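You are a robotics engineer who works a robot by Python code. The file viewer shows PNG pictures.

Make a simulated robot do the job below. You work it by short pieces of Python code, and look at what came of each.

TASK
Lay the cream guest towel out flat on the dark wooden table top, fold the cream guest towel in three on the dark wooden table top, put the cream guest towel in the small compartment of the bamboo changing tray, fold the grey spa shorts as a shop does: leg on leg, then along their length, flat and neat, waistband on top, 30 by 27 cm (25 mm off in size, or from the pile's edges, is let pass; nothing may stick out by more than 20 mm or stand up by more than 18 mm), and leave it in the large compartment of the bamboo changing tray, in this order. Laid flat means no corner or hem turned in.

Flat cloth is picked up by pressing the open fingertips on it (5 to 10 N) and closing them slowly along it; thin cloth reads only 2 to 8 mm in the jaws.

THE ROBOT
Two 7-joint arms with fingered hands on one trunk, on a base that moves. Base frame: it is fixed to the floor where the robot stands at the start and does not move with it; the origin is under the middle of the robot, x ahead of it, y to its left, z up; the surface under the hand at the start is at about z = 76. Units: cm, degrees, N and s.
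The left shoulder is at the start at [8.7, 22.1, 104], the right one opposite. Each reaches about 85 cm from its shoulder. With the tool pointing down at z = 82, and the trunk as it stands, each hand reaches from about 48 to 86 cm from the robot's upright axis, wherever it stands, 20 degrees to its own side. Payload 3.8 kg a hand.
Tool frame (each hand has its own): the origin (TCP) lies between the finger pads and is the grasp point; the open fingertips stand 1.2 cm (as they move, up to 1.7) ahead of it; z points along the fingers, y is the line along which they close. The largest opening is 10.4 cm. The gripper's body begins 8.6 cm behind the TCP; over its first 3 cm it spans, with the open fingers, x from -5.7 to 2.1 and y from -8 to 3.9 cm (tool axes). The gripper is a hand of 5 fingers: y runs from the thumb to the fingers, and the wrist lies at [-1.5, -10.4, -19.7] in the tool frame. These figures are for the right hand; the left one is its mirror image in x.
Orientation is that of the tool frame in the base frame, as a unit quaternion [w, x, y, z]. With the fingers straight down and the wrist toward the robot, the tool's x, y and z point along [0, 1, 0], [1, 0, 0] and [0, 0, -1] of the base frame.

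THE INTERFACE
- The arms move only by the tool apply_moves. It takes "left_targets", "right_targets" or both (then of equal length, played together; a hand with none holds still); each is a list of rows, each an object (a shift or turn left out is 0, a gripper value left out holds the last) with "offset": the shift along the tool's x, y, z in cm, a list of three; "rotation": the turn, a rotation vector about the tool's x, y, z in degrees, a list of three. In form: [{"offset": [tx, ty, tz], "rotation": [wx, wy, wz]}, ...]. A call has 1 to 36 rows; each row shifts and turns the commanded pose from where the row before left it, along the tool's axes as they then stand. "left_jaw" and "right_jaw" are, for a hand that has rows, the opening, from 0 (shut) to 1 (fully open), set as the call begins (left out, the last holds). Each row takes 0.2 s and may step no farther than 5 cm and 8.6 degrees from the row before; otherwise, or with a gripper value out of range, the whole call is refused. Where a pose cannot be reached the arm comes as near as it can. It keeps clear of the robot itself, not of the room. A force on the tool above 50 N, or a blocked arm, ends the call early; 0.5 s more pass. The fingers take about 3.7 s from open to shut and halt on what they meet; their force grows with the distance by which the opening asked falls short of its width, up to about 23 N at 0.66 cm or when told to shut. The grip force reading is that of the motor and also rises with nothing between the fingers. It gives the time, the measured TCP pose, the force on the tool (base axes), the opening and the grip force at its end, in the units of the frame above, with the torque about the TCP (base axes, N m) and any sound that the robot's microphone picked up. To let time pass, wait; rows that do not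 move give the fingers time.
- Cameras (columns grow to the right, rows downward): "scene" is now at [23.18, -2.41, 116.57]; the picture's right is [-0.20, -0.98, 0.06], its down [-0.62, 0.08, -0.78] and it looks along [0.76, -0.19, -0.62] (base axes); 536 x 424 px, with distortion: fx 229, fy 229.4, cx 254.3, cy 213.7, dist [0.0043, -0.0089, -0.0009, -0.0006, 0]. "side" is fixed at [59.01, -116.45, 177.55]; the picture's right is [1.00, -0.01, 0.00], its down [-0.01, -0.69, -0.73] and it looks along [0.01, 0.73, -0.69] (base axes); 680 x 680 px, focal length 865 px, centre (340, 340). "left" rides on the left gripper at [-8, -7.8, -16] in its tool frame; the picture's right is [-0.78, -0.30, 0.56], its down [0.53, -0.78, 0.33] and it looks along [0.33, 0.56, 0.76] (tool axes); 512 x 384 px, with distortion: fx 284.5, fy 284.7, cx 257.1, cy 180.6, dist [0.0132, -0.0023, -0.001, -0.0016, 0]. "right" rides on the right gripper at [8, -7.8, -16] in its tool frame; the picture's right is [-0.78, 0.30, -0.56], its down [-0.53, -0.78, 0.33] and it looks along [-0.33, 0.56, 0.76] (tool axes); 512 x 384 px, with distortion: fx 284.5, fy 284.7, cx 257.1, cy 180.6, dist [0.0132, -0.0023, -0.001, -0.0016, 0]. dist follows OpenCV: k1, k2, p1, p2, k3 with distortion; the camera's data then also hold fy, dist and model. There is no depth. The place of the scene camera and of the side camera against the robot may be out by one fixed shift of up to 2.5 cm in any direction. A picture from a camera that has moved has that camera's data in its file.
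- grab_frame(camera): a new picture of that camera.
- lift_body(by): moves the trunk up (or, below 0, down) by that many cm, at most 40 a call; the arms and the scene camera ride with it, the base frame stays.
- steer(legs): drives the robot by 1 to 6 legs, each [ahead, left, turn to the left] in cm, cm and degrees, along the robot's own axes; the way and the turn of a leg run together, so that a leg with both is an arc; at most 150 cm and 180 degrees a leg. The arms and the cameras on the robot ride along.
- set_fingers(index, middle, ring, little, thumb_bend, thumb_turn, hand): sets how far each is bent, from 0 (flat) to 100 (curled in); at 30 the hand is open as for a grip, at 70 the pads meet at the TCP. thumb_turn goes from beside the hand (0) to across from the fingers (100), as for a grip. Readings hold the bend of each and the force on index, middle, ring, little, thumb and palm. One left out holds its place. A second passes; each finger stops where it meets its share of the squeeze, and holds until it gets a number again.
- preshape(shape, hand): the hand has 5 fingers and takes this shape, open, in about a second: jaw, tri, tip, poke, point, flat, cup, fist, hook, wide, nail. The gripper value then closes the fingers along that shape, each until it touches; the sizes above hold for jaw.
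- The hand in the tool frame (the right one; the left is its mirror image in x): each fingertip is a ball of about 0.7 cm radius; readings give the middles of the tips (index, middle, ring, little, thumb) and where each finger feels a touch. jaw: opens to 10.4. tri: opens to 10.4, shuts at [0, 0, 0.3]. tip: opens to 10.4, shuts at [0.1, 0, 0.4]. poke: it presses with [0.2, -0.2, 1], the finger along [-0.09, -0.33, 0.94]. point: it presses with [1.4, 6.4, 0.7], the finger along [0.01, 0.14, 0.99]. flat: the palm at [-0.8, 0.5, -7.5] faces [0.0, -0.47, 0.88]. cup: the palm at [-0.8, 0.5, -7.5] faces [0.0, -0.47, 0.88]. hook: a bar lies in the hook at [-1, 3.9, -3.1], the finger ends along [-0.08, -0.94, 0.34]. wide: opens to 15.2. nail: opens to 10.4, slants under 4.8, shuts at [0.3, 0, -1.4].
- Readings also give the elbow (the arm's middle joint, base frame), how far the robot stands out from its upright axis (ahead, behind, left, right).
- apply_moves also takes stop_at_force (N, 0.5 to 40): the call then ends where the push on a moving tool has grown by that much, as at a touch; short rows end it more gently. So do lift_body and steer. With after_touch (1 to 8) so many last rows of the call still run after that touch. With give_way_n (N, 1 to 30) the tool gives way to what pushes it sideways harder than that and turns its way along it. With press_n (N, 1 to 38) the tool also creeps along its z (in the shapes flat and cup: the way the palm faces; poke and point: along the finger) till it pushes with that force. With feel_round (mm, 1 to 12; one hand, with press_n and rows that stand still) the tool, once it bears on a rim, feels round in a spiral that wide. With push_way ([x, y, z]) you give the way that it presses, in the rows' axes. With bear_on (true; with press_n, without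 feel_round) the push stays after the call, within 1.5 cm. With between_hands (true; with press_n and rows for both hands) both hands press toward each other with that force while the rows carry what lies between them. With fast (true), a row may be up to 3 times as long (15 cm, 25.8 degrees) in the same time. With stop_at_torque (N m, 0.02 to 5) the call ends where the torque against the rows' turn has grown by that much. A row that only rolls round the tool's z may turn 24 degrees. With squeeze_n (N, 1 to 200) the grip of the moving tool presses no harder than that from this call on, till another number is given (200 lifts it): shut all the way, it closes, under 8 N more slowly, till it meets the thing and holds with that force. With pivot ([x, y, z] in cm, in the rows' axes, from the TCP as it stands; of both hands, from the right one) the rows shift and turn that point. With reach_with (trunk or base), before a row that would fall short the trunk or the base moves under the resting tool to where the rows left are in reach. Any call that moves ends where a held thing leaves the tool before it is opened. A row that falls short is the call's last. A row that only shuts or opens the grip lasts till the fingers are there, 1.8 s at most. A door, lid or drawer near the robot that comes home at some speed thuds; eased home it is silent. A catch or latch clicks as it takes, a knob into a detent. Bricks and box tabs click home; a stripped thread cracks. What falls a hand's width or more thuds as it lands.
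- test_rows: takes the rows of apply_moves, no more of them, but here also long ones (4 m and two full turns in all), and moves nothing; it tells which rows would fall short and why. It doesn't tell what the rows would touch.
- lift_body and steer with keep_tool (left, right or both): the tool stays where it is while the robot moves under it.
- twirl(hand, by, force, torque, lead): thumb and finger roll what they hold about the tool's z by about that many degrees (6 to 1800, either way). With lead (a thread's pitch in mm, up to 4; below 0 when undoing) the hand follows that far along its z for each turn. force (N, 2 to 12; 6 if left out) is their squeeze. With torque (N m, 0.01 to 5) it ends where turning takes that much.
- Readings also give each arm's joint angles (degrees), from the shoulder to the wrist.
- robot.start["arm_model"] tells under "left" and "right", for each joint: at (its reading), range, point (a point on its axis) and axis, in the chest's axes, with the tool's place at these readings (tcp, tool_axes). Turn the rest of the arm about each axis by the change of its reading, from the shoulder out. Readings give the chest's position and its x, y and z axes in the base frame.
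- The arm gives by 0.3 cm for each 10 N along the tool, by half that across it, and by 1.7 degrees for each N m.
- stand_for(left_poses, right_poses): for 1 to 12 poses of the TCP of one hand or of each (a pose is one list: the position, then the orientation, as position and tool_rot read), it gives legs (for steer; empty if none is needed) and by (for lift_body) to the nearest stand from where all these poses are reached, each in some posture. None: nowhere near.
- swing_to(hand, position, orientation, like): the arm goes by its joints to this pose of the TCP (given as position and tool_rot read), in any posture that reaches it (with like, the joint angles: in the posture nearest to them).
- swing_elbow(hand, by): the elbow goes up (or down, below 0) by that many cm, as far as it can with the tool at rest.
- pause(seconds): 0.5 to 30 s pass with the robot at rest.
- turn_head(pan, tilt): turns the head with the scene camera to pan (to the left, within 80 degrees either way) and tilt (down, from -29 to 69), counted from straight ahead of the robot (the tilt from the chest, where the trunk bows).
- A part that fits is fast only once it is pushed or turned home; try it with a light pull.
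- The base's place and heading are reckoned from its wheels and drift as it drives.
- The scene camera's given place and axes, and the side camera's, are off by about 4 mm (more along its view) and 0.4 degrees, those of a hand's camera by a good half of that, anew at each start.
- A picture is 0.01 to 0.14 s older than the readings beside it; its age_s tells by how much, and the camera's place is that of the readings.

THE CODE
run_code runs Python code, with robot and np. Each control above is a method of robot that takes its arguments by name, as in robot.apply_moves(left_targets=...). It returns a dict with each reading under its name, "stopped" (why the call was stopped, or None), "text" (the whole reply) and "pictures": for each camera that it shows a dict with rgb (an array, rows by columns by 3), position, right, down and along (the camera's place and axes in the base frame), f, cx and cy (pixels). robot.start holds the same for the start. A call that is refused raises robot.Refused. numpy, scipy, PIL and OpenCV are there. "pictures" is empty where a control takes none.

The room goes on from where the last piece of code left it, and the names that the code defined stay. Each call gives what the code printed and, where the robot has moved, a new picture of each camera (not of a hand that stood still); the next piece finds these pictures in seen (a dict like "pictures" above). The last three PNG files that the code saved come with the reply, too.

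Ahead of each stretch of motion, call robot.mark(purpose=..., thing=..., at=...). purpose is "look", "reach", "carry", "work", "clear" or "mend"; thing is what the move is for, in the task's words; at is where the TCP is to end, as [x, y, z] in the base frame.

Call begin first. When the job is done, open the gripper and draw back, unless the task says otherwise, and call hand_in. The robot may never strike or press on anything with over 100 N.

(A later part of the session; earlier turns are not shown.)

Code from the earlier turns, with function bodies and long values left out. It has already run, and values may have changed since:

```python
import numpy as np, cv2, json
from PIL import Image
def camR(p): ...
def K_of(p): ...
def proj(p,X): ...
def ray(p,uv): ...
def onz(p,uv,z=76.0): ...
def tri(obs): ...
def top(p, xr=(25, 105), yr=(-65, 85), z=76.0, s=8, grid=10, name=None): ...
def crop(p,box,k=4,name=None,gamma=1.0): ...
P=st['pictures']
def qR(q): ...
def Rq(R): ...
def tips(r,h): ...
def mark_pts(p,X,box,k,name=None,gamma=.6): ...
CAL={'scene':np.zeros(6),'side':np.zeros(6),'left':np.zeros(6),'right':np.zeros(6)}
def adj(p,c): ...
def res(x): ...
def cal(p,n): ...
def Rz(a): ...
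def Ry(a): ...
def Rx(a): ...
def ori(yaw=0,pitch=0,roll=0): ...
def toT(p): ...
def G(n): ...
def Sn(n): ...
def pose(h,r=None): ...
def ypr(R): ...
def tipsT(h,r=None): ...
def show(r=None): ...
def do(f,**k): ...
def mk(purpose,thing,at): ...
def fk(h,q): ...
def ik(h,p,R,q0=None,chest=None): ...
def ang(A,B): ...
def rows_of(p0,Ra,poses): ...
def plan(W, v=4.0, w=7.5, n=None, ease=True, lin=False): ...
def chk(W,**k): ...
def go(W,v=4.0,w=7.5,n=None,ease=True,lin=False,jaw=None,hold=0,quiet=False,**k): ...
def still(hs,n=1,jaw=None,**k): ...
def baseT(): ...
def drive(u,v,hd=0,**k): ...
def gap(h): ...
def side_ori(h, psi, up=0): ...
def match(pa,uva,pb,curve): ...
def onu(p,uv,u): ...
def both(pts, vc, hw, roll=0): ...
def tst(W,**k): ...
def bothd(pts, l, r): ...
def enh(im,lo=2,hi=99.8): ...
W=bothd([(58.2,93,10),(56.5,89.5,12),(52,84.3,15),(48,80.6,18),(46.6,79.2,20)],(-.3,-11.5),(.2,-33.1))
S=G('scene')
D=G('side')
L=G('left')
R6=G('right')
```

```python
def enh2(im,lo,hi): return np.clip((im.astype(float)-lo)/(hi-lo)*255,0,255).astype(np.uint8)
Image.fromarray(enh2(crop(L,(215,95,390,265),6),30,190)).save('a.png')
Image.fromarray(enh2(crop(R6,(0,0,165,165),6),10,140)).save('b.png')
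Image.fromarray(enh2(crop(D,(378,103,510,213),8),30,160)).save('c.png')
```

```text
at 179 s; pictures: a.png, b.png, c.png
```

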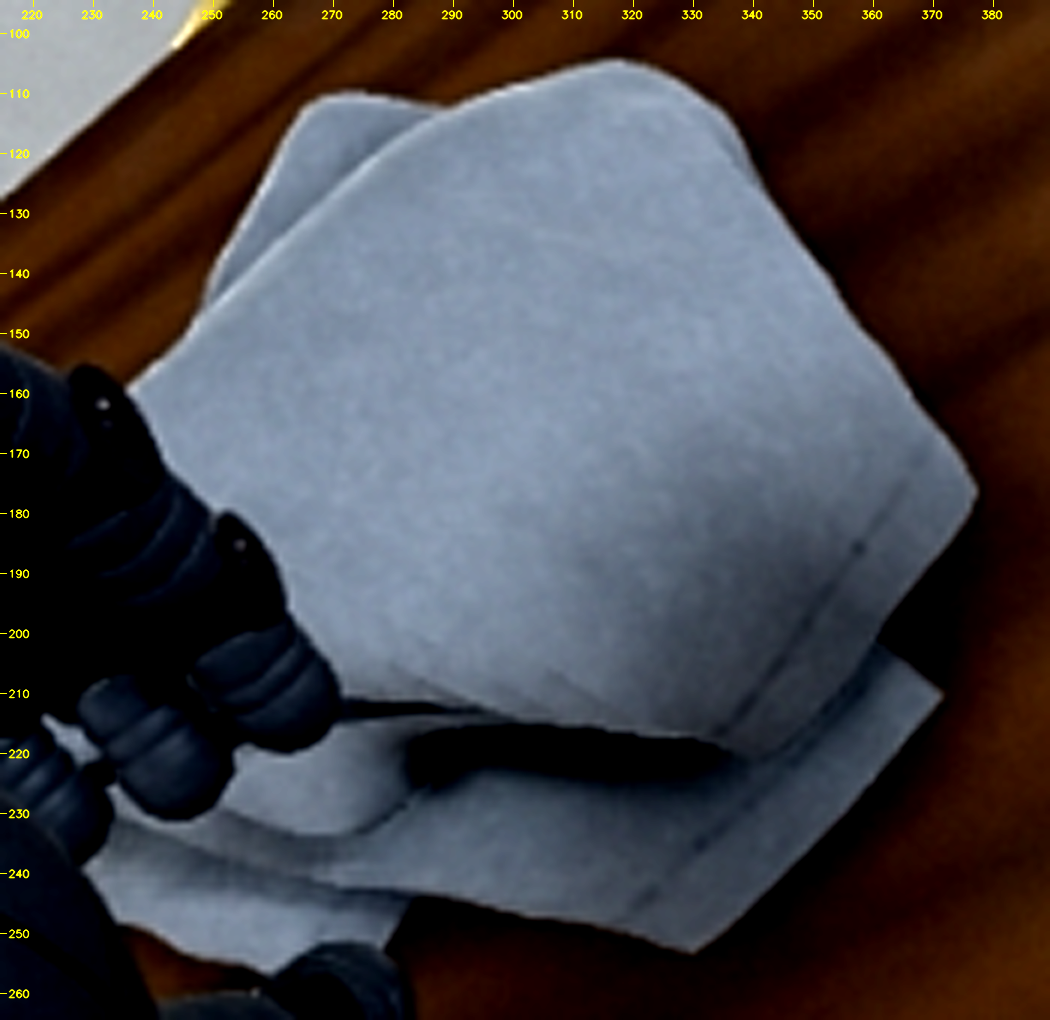

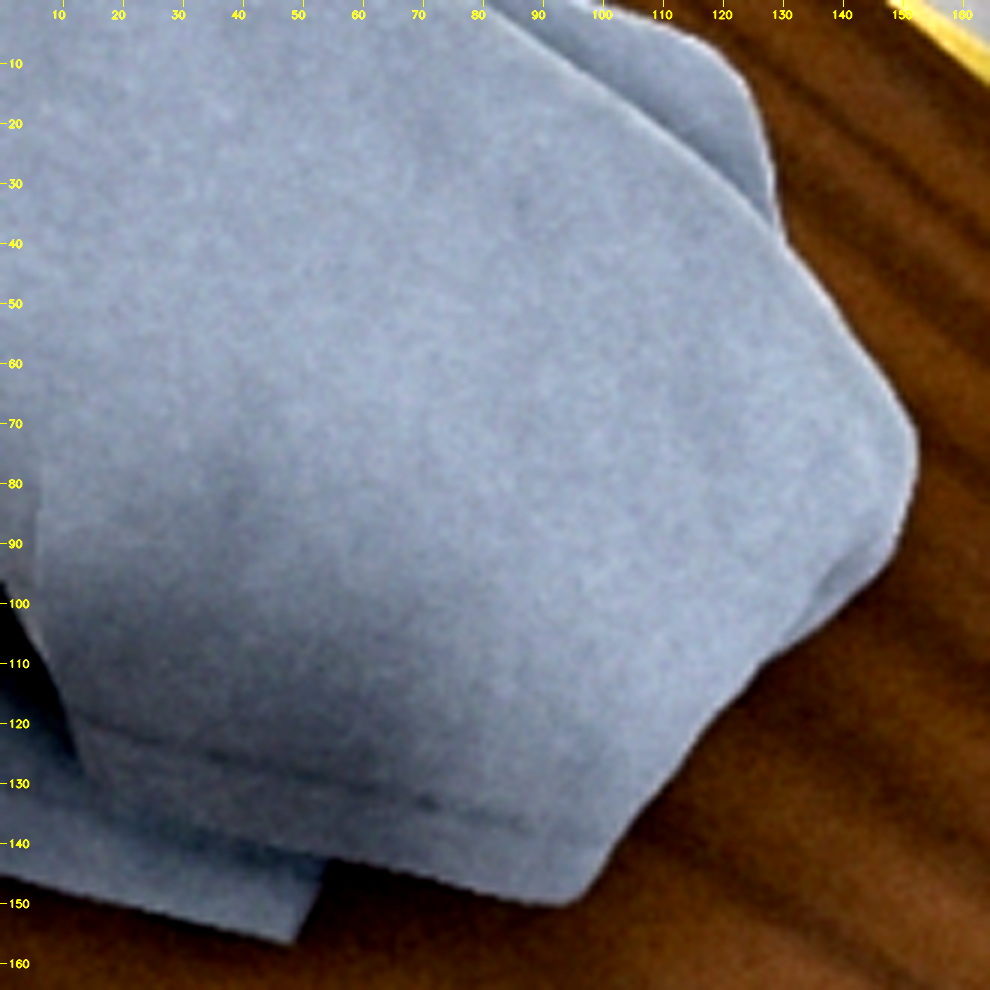

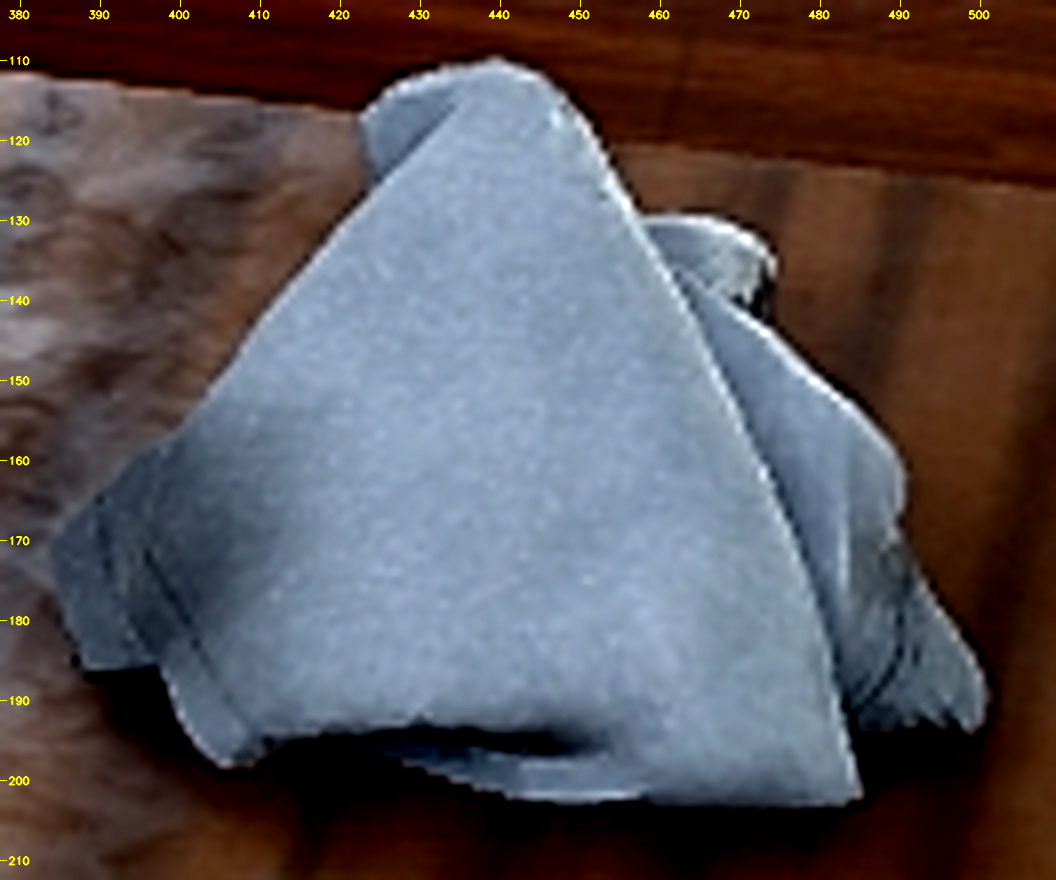

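```python
mark_pts(D,np.r_[tipsT('left'),tipsT('right')],(300,50,400,165),8,'a.png',.7)
print('a',tri([(L,(371.5,210)),(R6,(48.5,156.5))]),onz(D,(388.5,186),76.4),onz(L,(371.5,210),76.4),onz(R6,(48.5,156.5),76.4))
print('b',onz(L,(330,253),76.4),onz(D,(384,171),76.4),onz(S,(222,320),76.4))
print('wb',onz(D,(500,191),76.8))
Image.fromarray(np.hstack([top(p,(35,102),(35,92),76,10,5) for p in (D,S)])).save('b.png')
Image.fromarray(np.hstack([top(p,(35,102),(35,92),76,10,5) for p in (L,R6)])).save('c.png')
```

```text
a (array([59.89, 55.09, 78.1 ]), [array([-0.5, -0.7]), array([-0.7,  0.8])]) [[60.  55.7 76.4]] [[60.64 55.22 76.4 ]] [[60.88 55.52 76.4 ]]
b [[58.26 62.39 76.4 ]] [[57.96 61.19 76.4 ]] [[58.68 61.64 76.4 ]]
wb [[83.19 58.74 76.8 ]]
at 179 s; pictures: a.png, b.png, c.png
```

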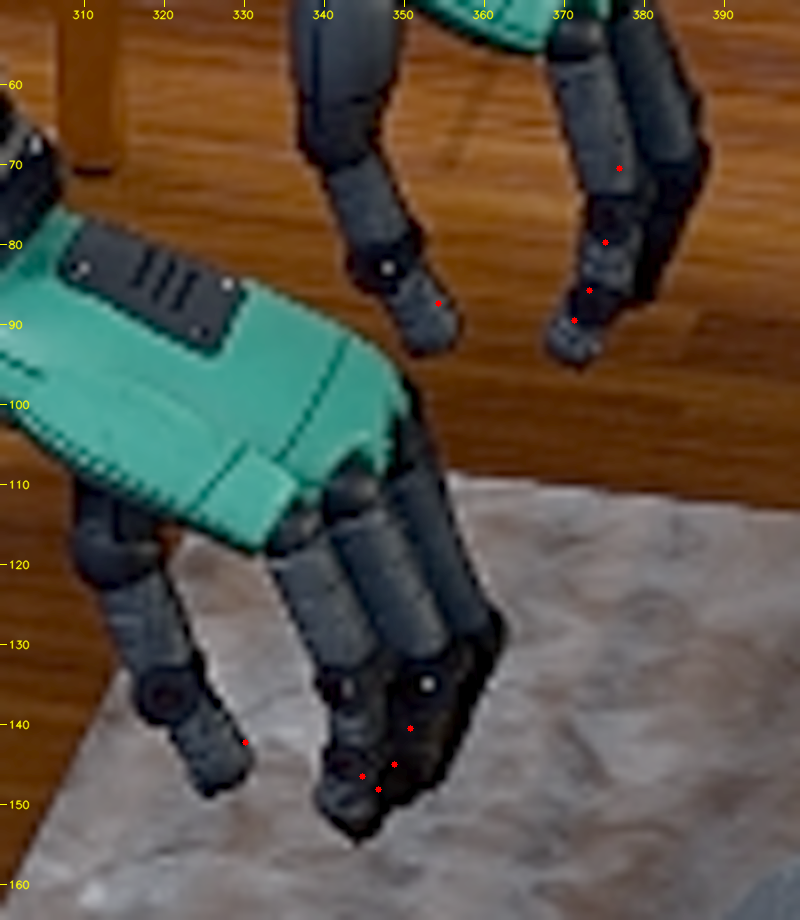

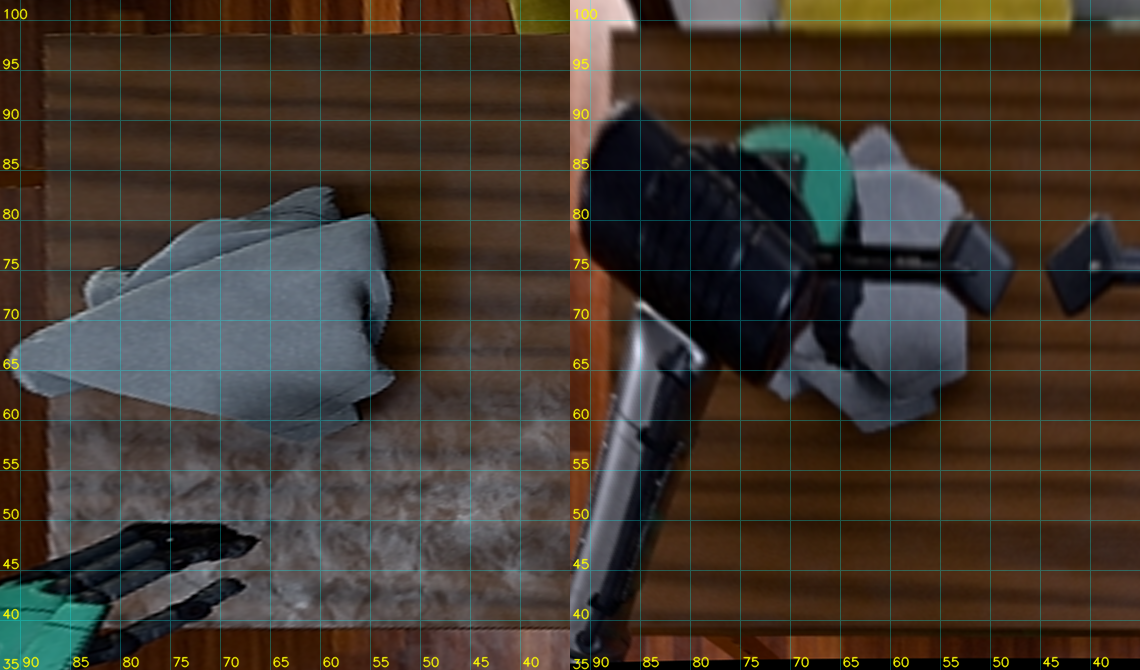

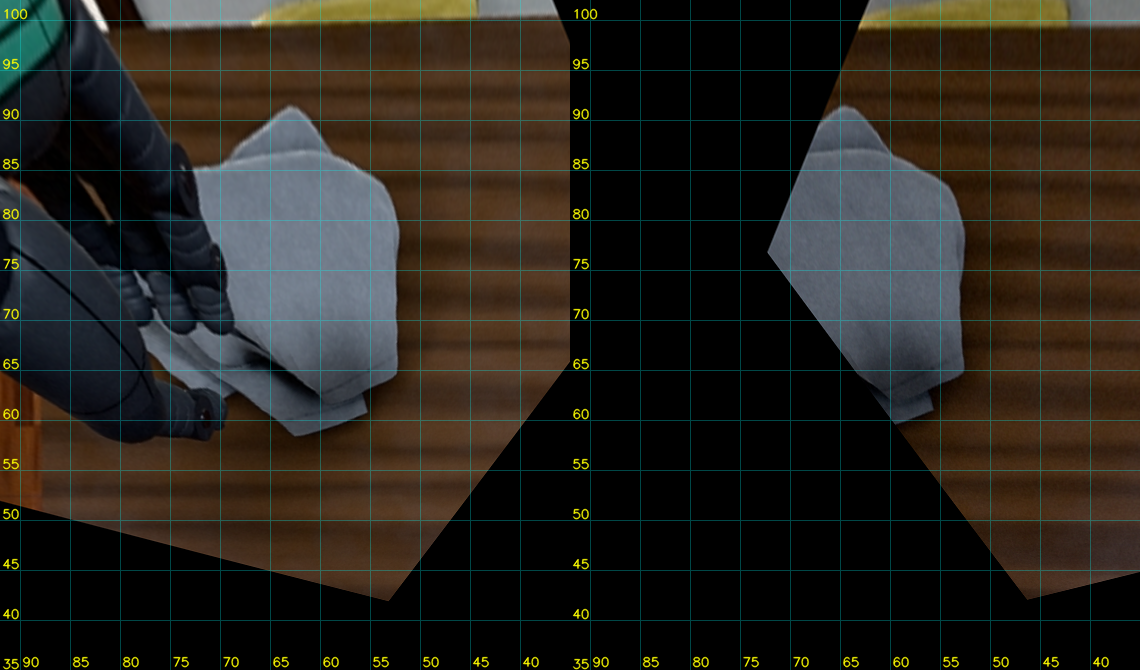

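```python
d0=P['side']; CAL['side'][:3]+=0.35*np.array(d0['right'])-0.6*np.array(d0['down'])
mk('reach','grey spa shorts',[83,56,90])
do(robot.steer,legs=[[7,0,0]])
W={'right':[([75,51,96],ori(0,5)),([84,56,91],ori(0,0))],'left':[([59,73,100],ori(0,8)),([58,78,102],ori(0,8))]}
if tst(W): go(W,jaw={'right':.5,'left':.4})
S=G('scene');D=G('side');L=G('left');R6=G('right')
Image.fromarray(enh2(crop(R6,(0,130,290,384),4),10,150)).save('a.png')
```

```text
10 right hand would fall short: row 9, 10 (row 9: the arm is stretched; short by 1.6 cm and 1.0 degrees; the last pose is in reach with the trunk moved by -10.0 cm; with reach_with the robot looks for a place from which the rows are in reach)
left
at 181 s; pictures: scene, right, left, side, a.png
```

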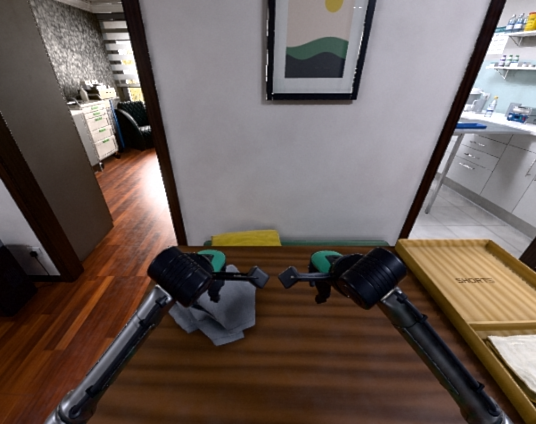

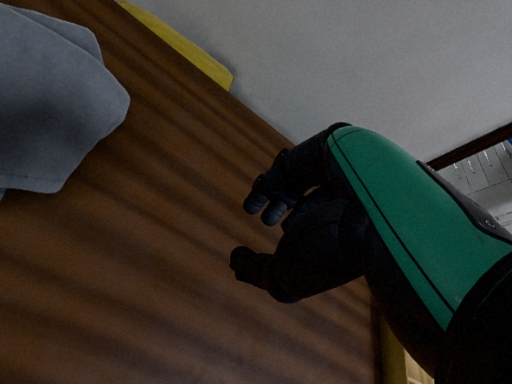

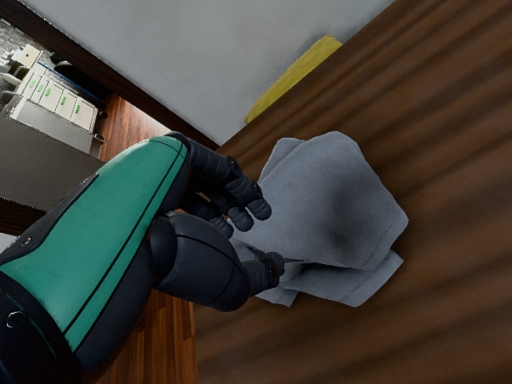

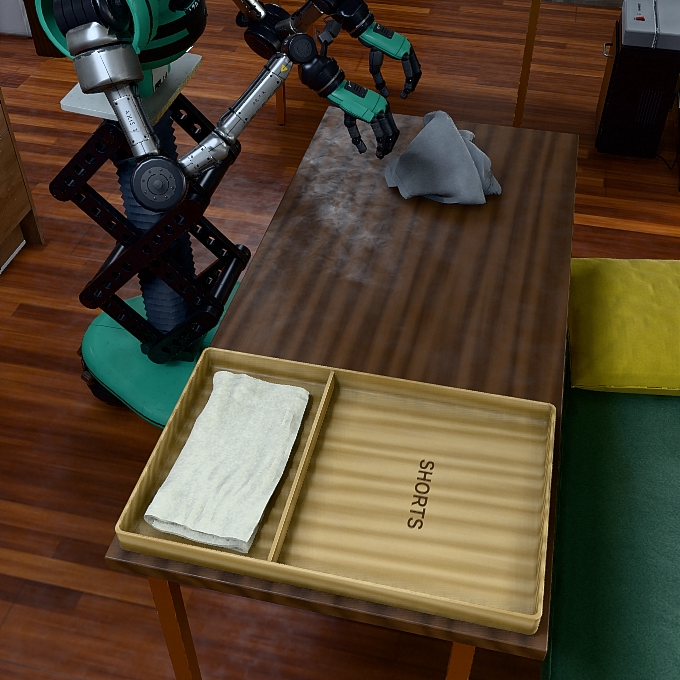

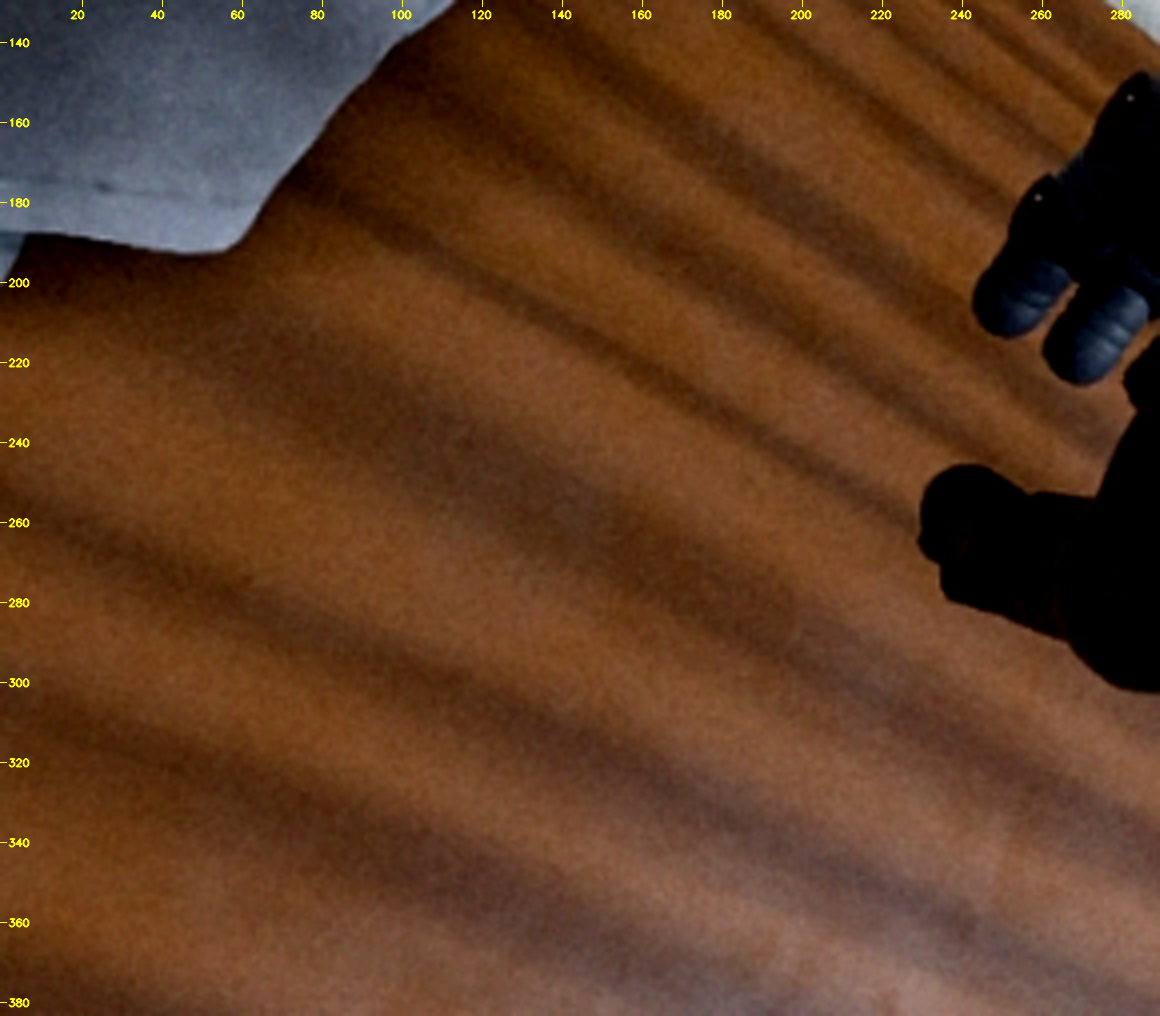

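```python
W={'left':[([72,61,97],ori(0,5)),([83.5,60,91],ori(0,2))],'right':[([59,34,98],ori(0,8)),([58,30,100],ori(0,8))]}
if tst(W):
    mk('reach','grey spa shorts',[83.5,60,91])
    go(W,jaw={'right':.4,'left':.5})
S=G('scene');D=G('side');L=G('left');R6=G('right')
Image.fromarray(enh2(crop(L,(200,180,420,384),5),20,190)).save('a.png')
```

```text
9 every row is in reach
left 
t 183.2 stopped None base [22.81, 47.3, -13.7] chest [ 10.58  51.02 121.01]
  left [83.7  60.01 90.86] ypr [ 0.11  1.81 -0.11] F [ 0.14 -0.17 -0.2 ] open 5.08 grip 0.1 ff [0.0, 0.0, 0.1, 0.0, 0.0, 0.1] q [66.7, 1.9, -36.6, 41.4, 17.3, -60.6, 25.3]
  right [58.26 29.97 99.92] ypr [ 0.08  7.87 -0.22] F [-0.02  0.1   0.  ] open 4.18 grip 0.0 ff [0.0, 0.1, 0.1, 0.0, 0.0, 0.0] q [21.3, 34.9, -12.1, 132.0, 23.2, -93.5, 30.5]
  err {'left': [0.2, 0.01, -0.14], 'right': [0.26, -0.03, -0.08]}
at 183 s; pictures: scene, right, left, side, a.png
```

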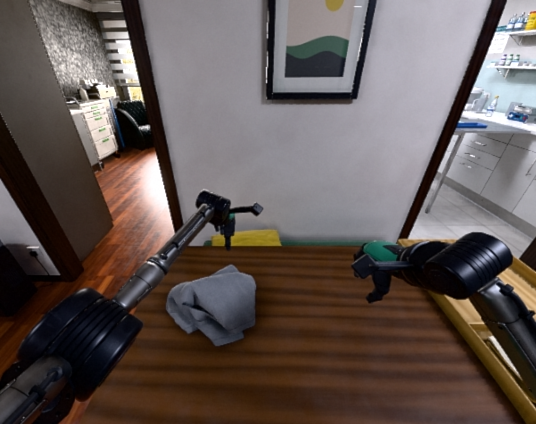

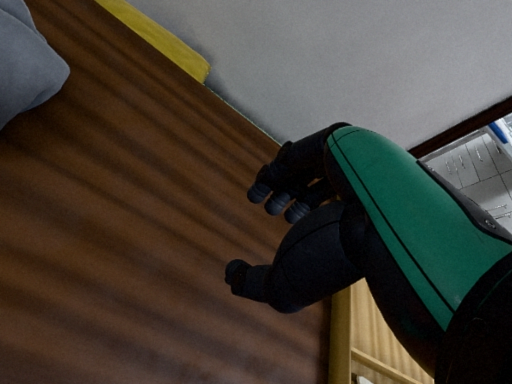

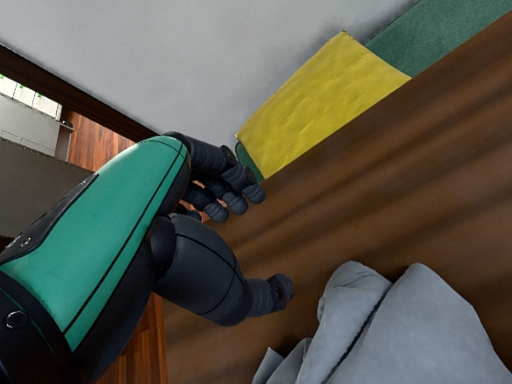

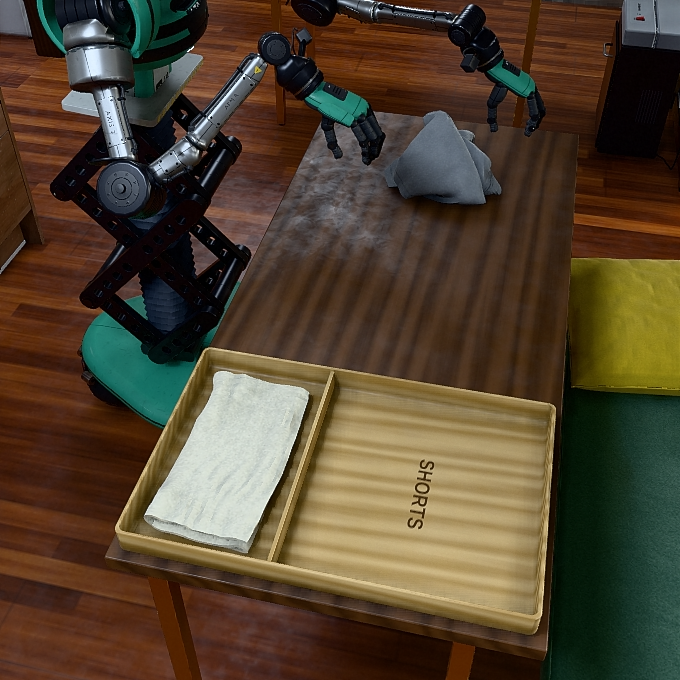

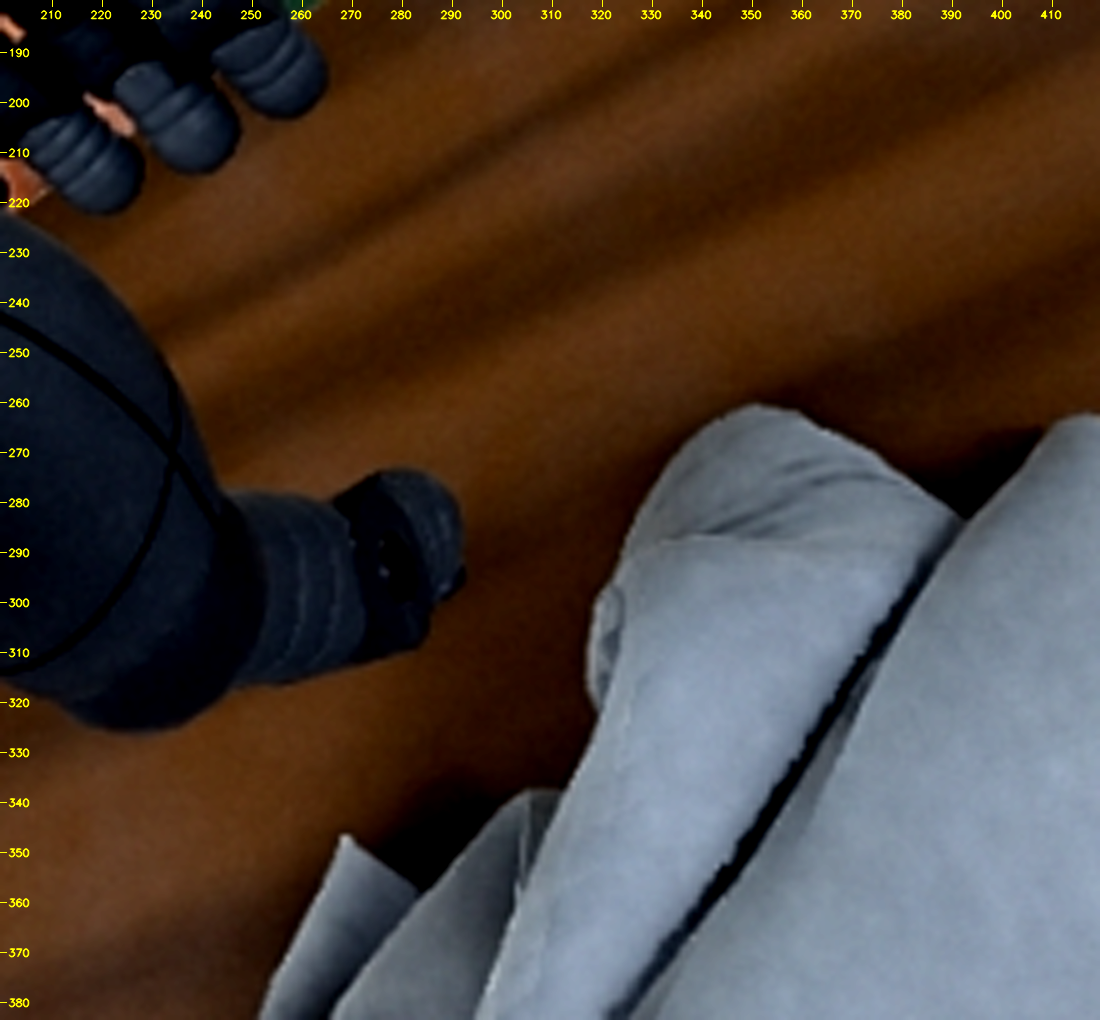

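```python
sil=[(474,145),(485,153),(491,162),(490,170),(497,182),(501,190),(499,194),(490,193),(484,194)]
for u in [(352,260),(335,272),(324,292),(375,273),(392,283)]: print(u,match(L,u,D,sil))
print('corner',match(L,(268,346),D,[(457,130),(470,130),(474,135),(472,142)]))
print('top corner',tri([(L,(418,262)),(D,(485,201))]))
Image.fromarray(enh2(crop(D,(450,120,515,210),12),30,160)).save('a.png')
Image.fromarray(enh2(crop(L,(300,245,410,345),10),60,170)).save('b.png')
Image.fromarray(enh2(crop(S,(160,255,265,352),9),20,170)).save('c.png')
```

```text
(352, 260) (array([82.31, 57.55, 80.75]), array([496.02, 180.31]))
(335, 272) (array([83.36, 60.89, 75.6 ]), array([499.42, 193.16]))
(324, 292) (array([80.7 , 60.76, 81.75]), array([490.39, 166.9 ]))
(375, 273) (array([81.15, 56.81, 77.88]), array([488.34, 193.28]))
(392, 283) (array([78.03, 54.33, 89.55]), array([478.42, 148.22]))
corner (array([77.14, 64.01, 87.06]), array([473.99, 135.04]))
top corner (array([80.62, 53.13, 78.31]), [array([-1.8, -2. ]), array([-0.9,  0.1])])
at 183 s; pictures: a.png, b.png, c.png
```

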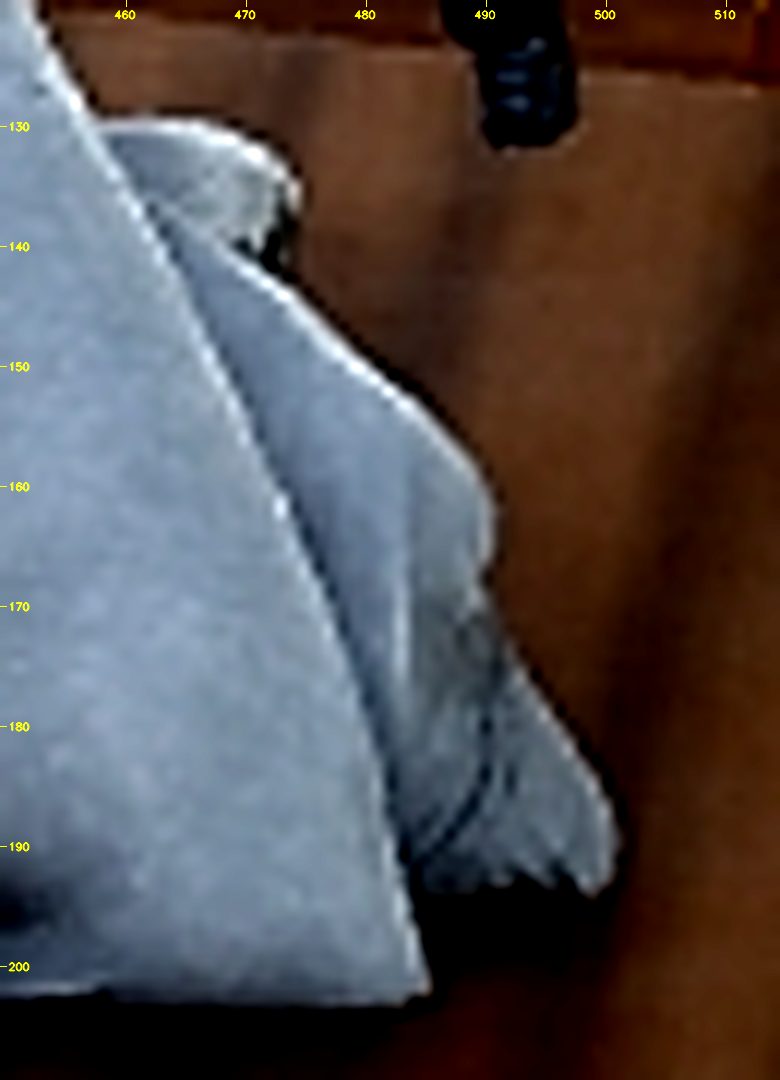

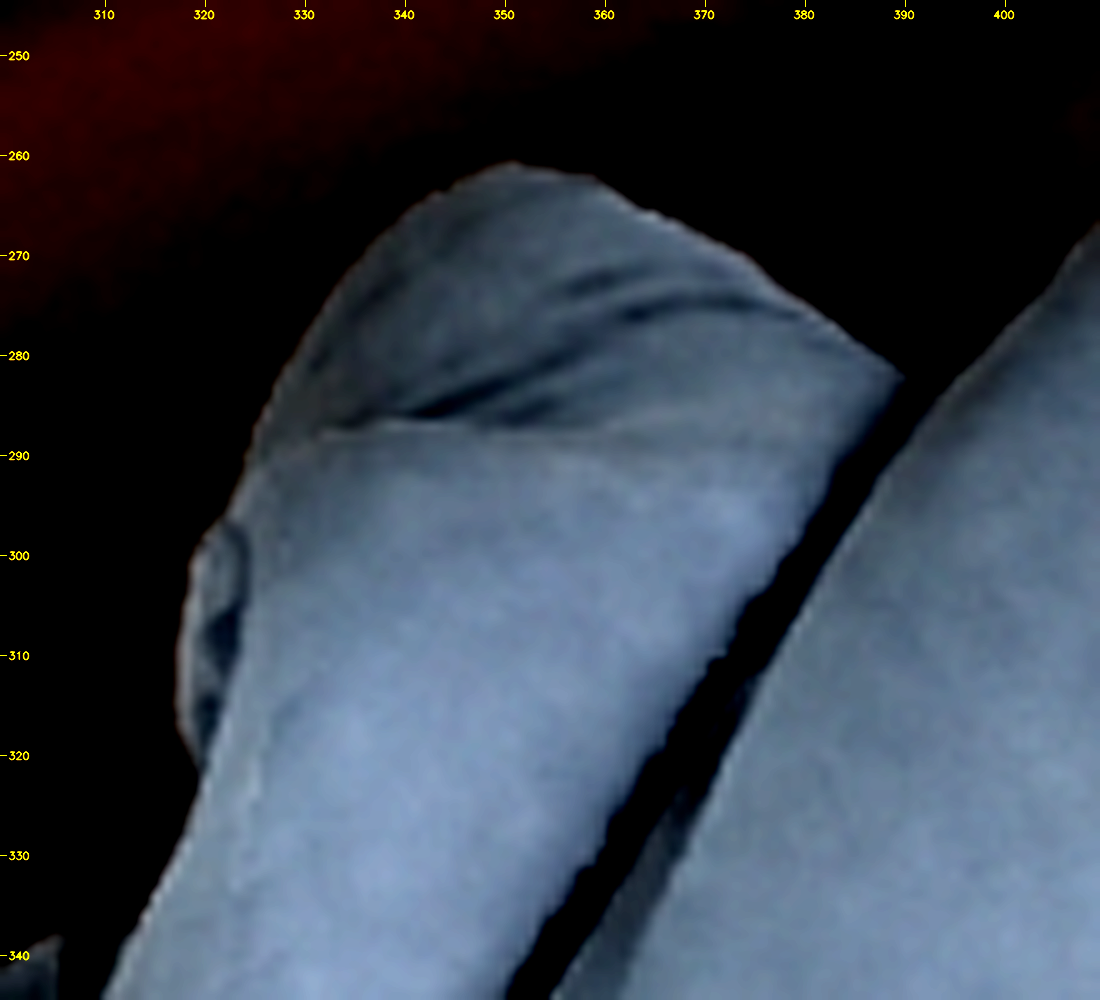

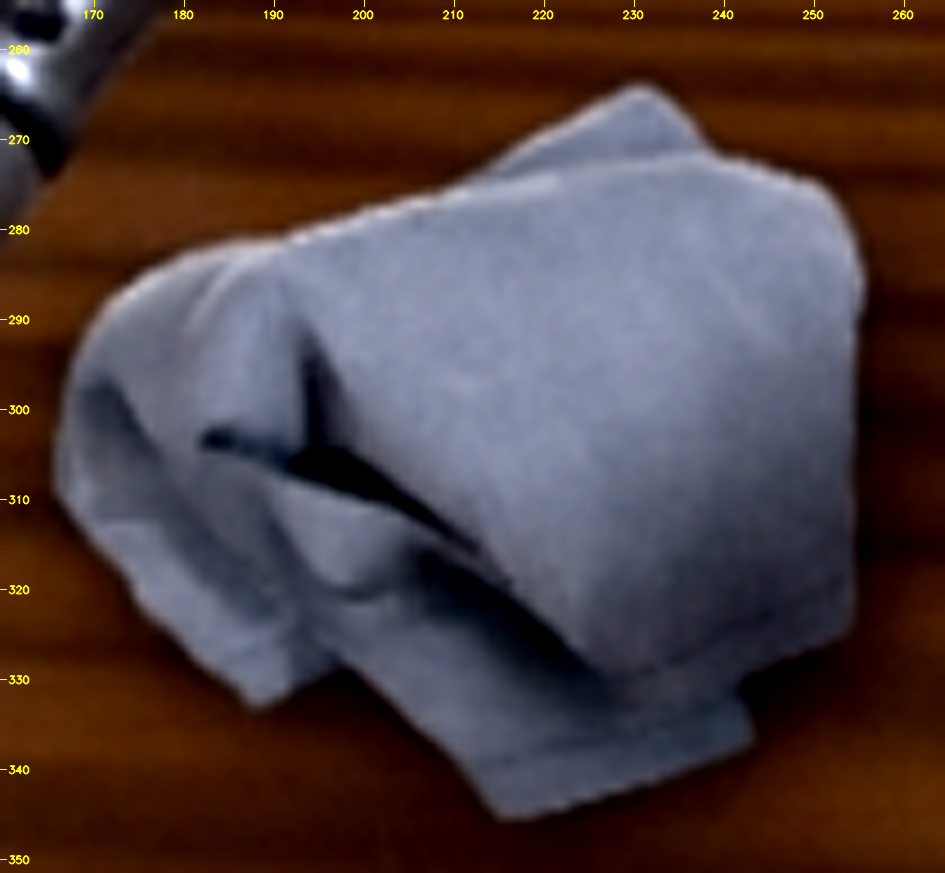

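```python
W={'left':[([74,68,99],ori(0,8)),([64,82,103],ori(0,10))],'right':[([55,44,93],ori(10,25)),([55.5,55.5,83],ori(20,40))]}
if tst(W):
    mk('reach','grey spa shorts',[55.5,55.5,83])
    go(W,jaw={'right':.35,'left':.4})
S=G('scene');D=G('side');L=G('left');R7=G('right')
Image.fromarray(enh2(crop(R7,(0,30,300,330),3),5,130)).save('a.png')
```

```text
11 every row is in reach
left 
t 185.7 stopped None base [22.81, 47.3, -13.8] chest [ 10.57  51.02 120.93]
  left [ 64.05  82.02 103.05] ypr [-0.38  9.88  0.14] F [ 0.45 -1.02  0.1 ] open 4.18 grip 0.1 ff [0.0, 0.0, 0.0, 0.1, 0.1, 0.1] q [26.5, 48.3, -4.9, 117.7, 40.2, -81.5, 23.4]
  right [55.44 55.59 83.05] ypr [20.02 40.34  0.11] F [-0.19 -0.05  0.5 ] open 3.62 grip 0.0 ff [0.0, 0.0, 0.1, 0.0, 0.0, 0.0] q [0.3, 16.4, -46.3, 109.1, -51.0, -32.8, 61.2]
  err {'left': [0.05, 0.02, 0.05], 'right': [-0.06, 0.09, 0.05]}
at 186 s; pictures: scene, right, left, side, a.png
```

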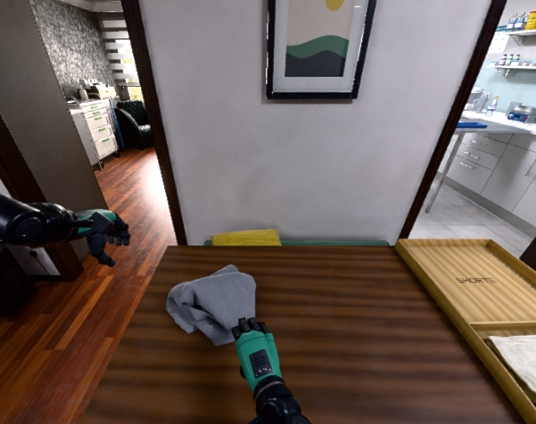

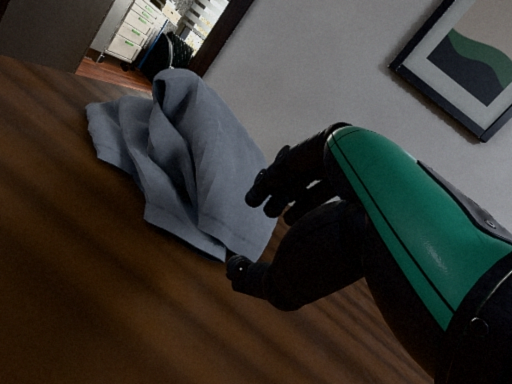

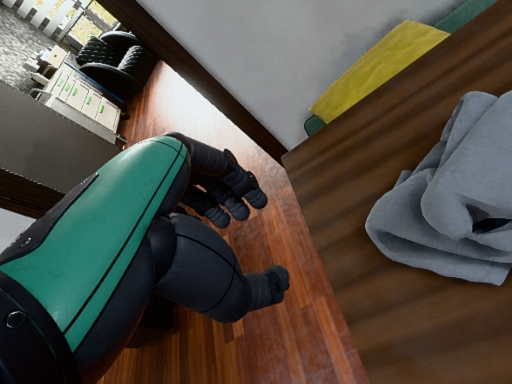

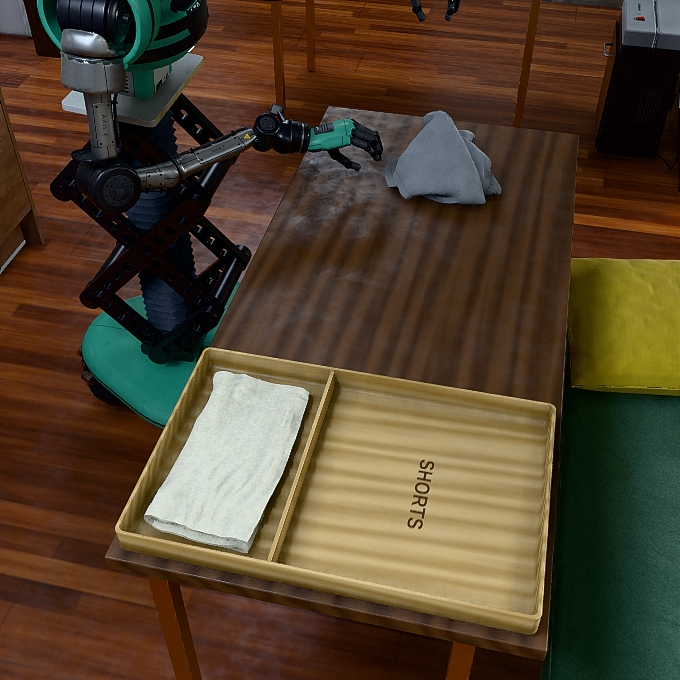

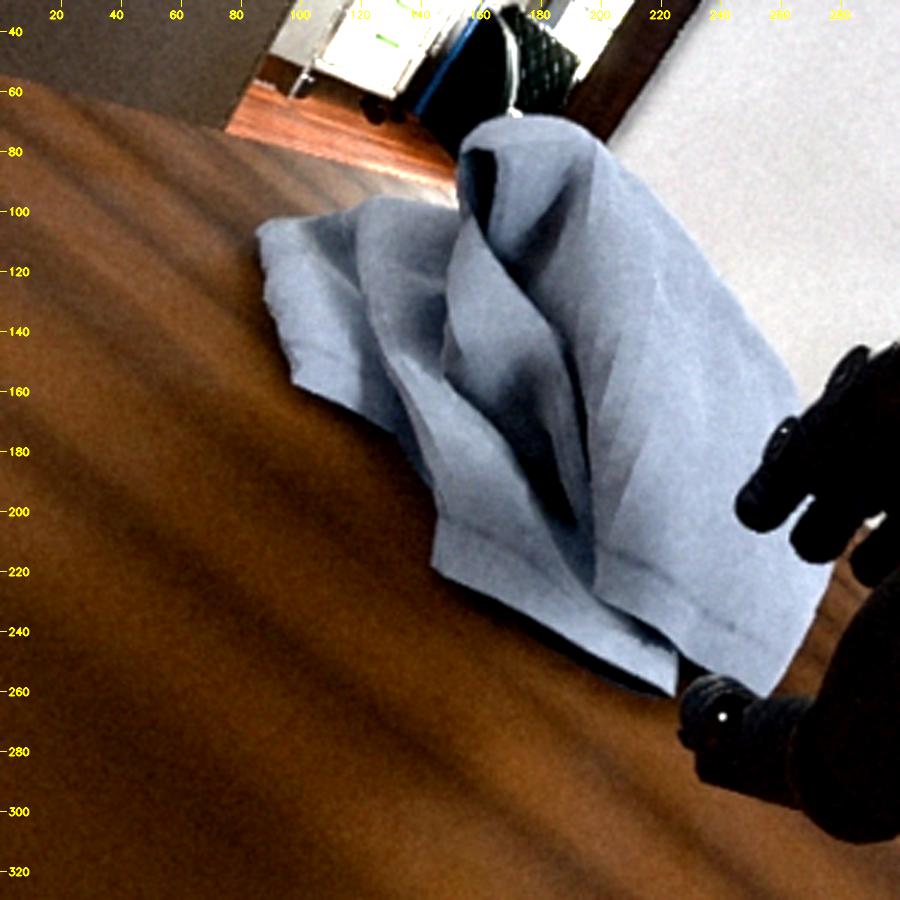

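```python
Image.fromarray(enh2(crop(L,(355,140,512,300),6),50,170)).save('a.png')
Image.fromarray(enh2(crop(R7,(75,85,165,190),9),30,120)).save('b.png')
Image.fromarray(enh2(crop(R7,(135,190,275,275),7),5,110)).save('c.png')
```

```text
at 186 s; pictures: a.png, b.png, c.png
```

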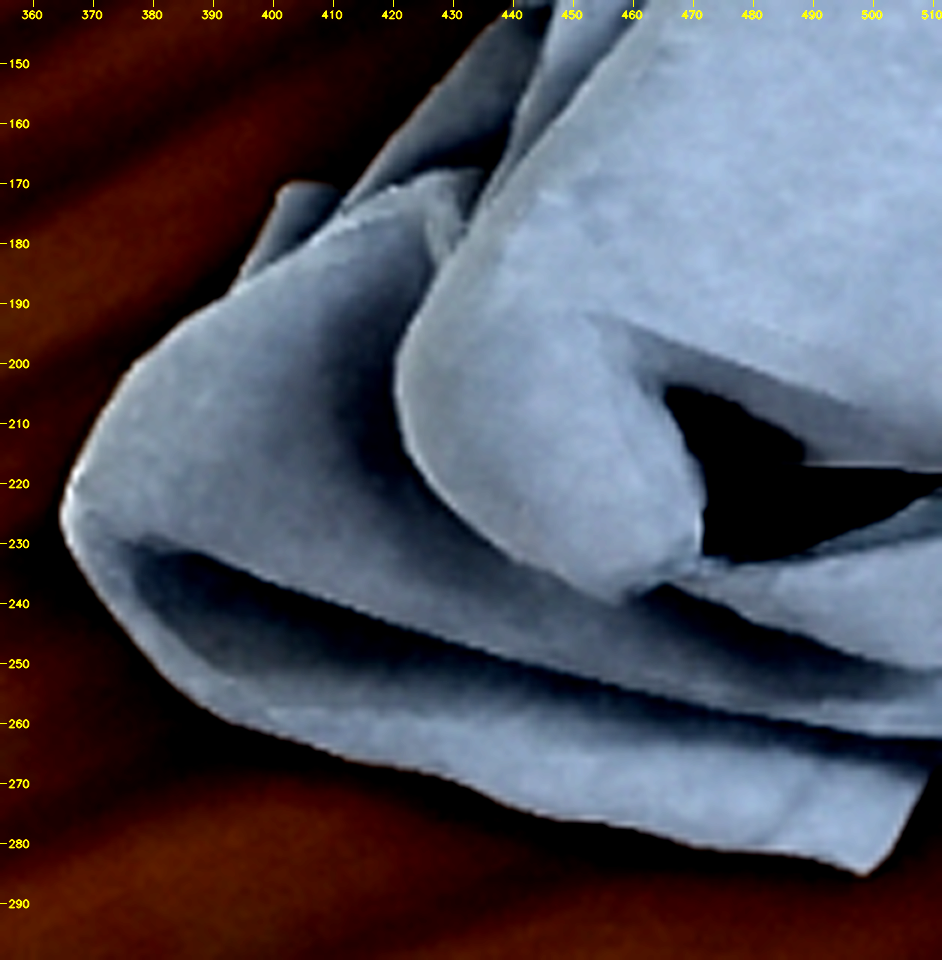

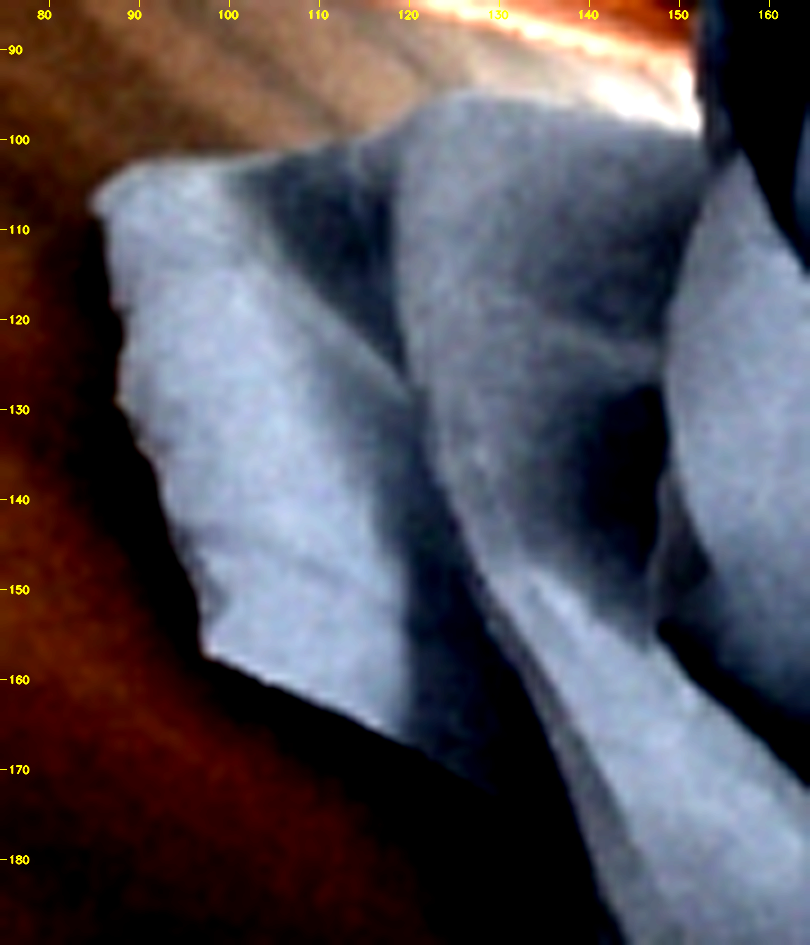

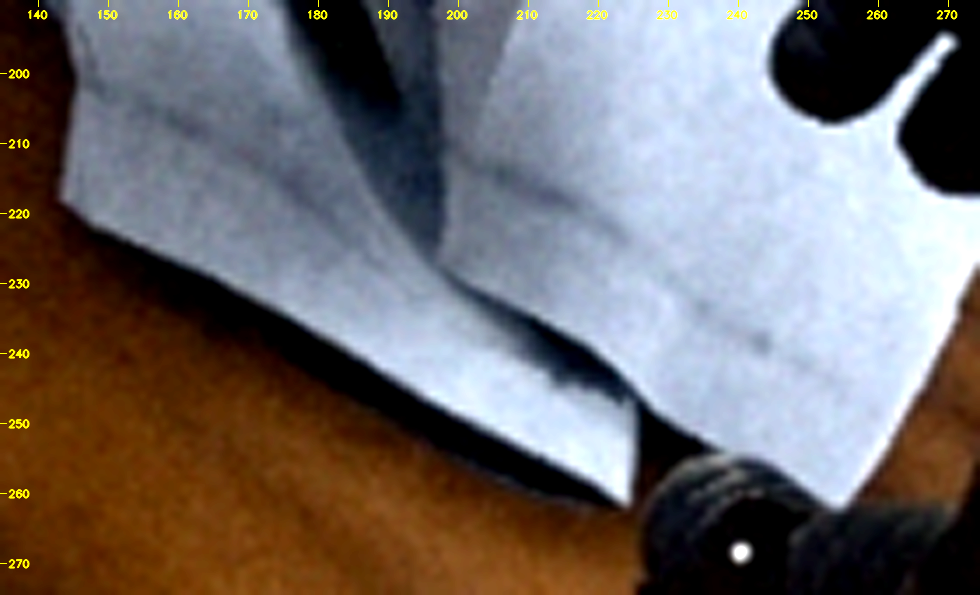

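```python
print('corner',tri([(R7,(224.5,261.5)),(D,(388.5,186)),(S,(243,337))]))
print('left',tri([(R7,(144,219)),(D,(384,171)),(S,(214,345))]))
print('tophem R',tri([(R7,(254,262)),(D,(405,198.5)),(S,(254,324))]))
print('tophem L',tri([(R7,(198,229)),(S,(227,333))]))
print('third',tri([(R7,(97.5,157)),(L,(499,285)),(S,(188,333))]))
print(tipsT('right'))
```

```text
corner (array([60.28, 55.3 , 77.36]), [array([-0.6, -0.2]), array([-0.5,  0.2]), array([ 0. , -0.5])])
left (array([58.29, 62.61, 76.63]), [array([-0.6,  3.1]), array([ 1.2, -1.5]), array([0.2, 0.6])])
tophem R (array([64.35, 52.44, 76.91]), [array([-1.1,  2. ]), array([-0.4, -0.5]), array([ 0., -1.])])
tophem L (array([60.83, 59.21, 77.94]), [array([-2.4, -2.5]), array([1.2, 0.1])])
third (array([61.37, 70.14, 76.92]), [array([1.6, 0.5]), array([-0.4,  0.2]), array([-0.3,  0.3])])
[[57.28 56.78 84.35]
 [57.83 55.24 84.44]
 [58.26 53.81 84.76]
 [58.16 52.   85.8 ]
 [53.74 55.01 81.22]]
at 186 s; pictures: none, as the robot has not moved
```

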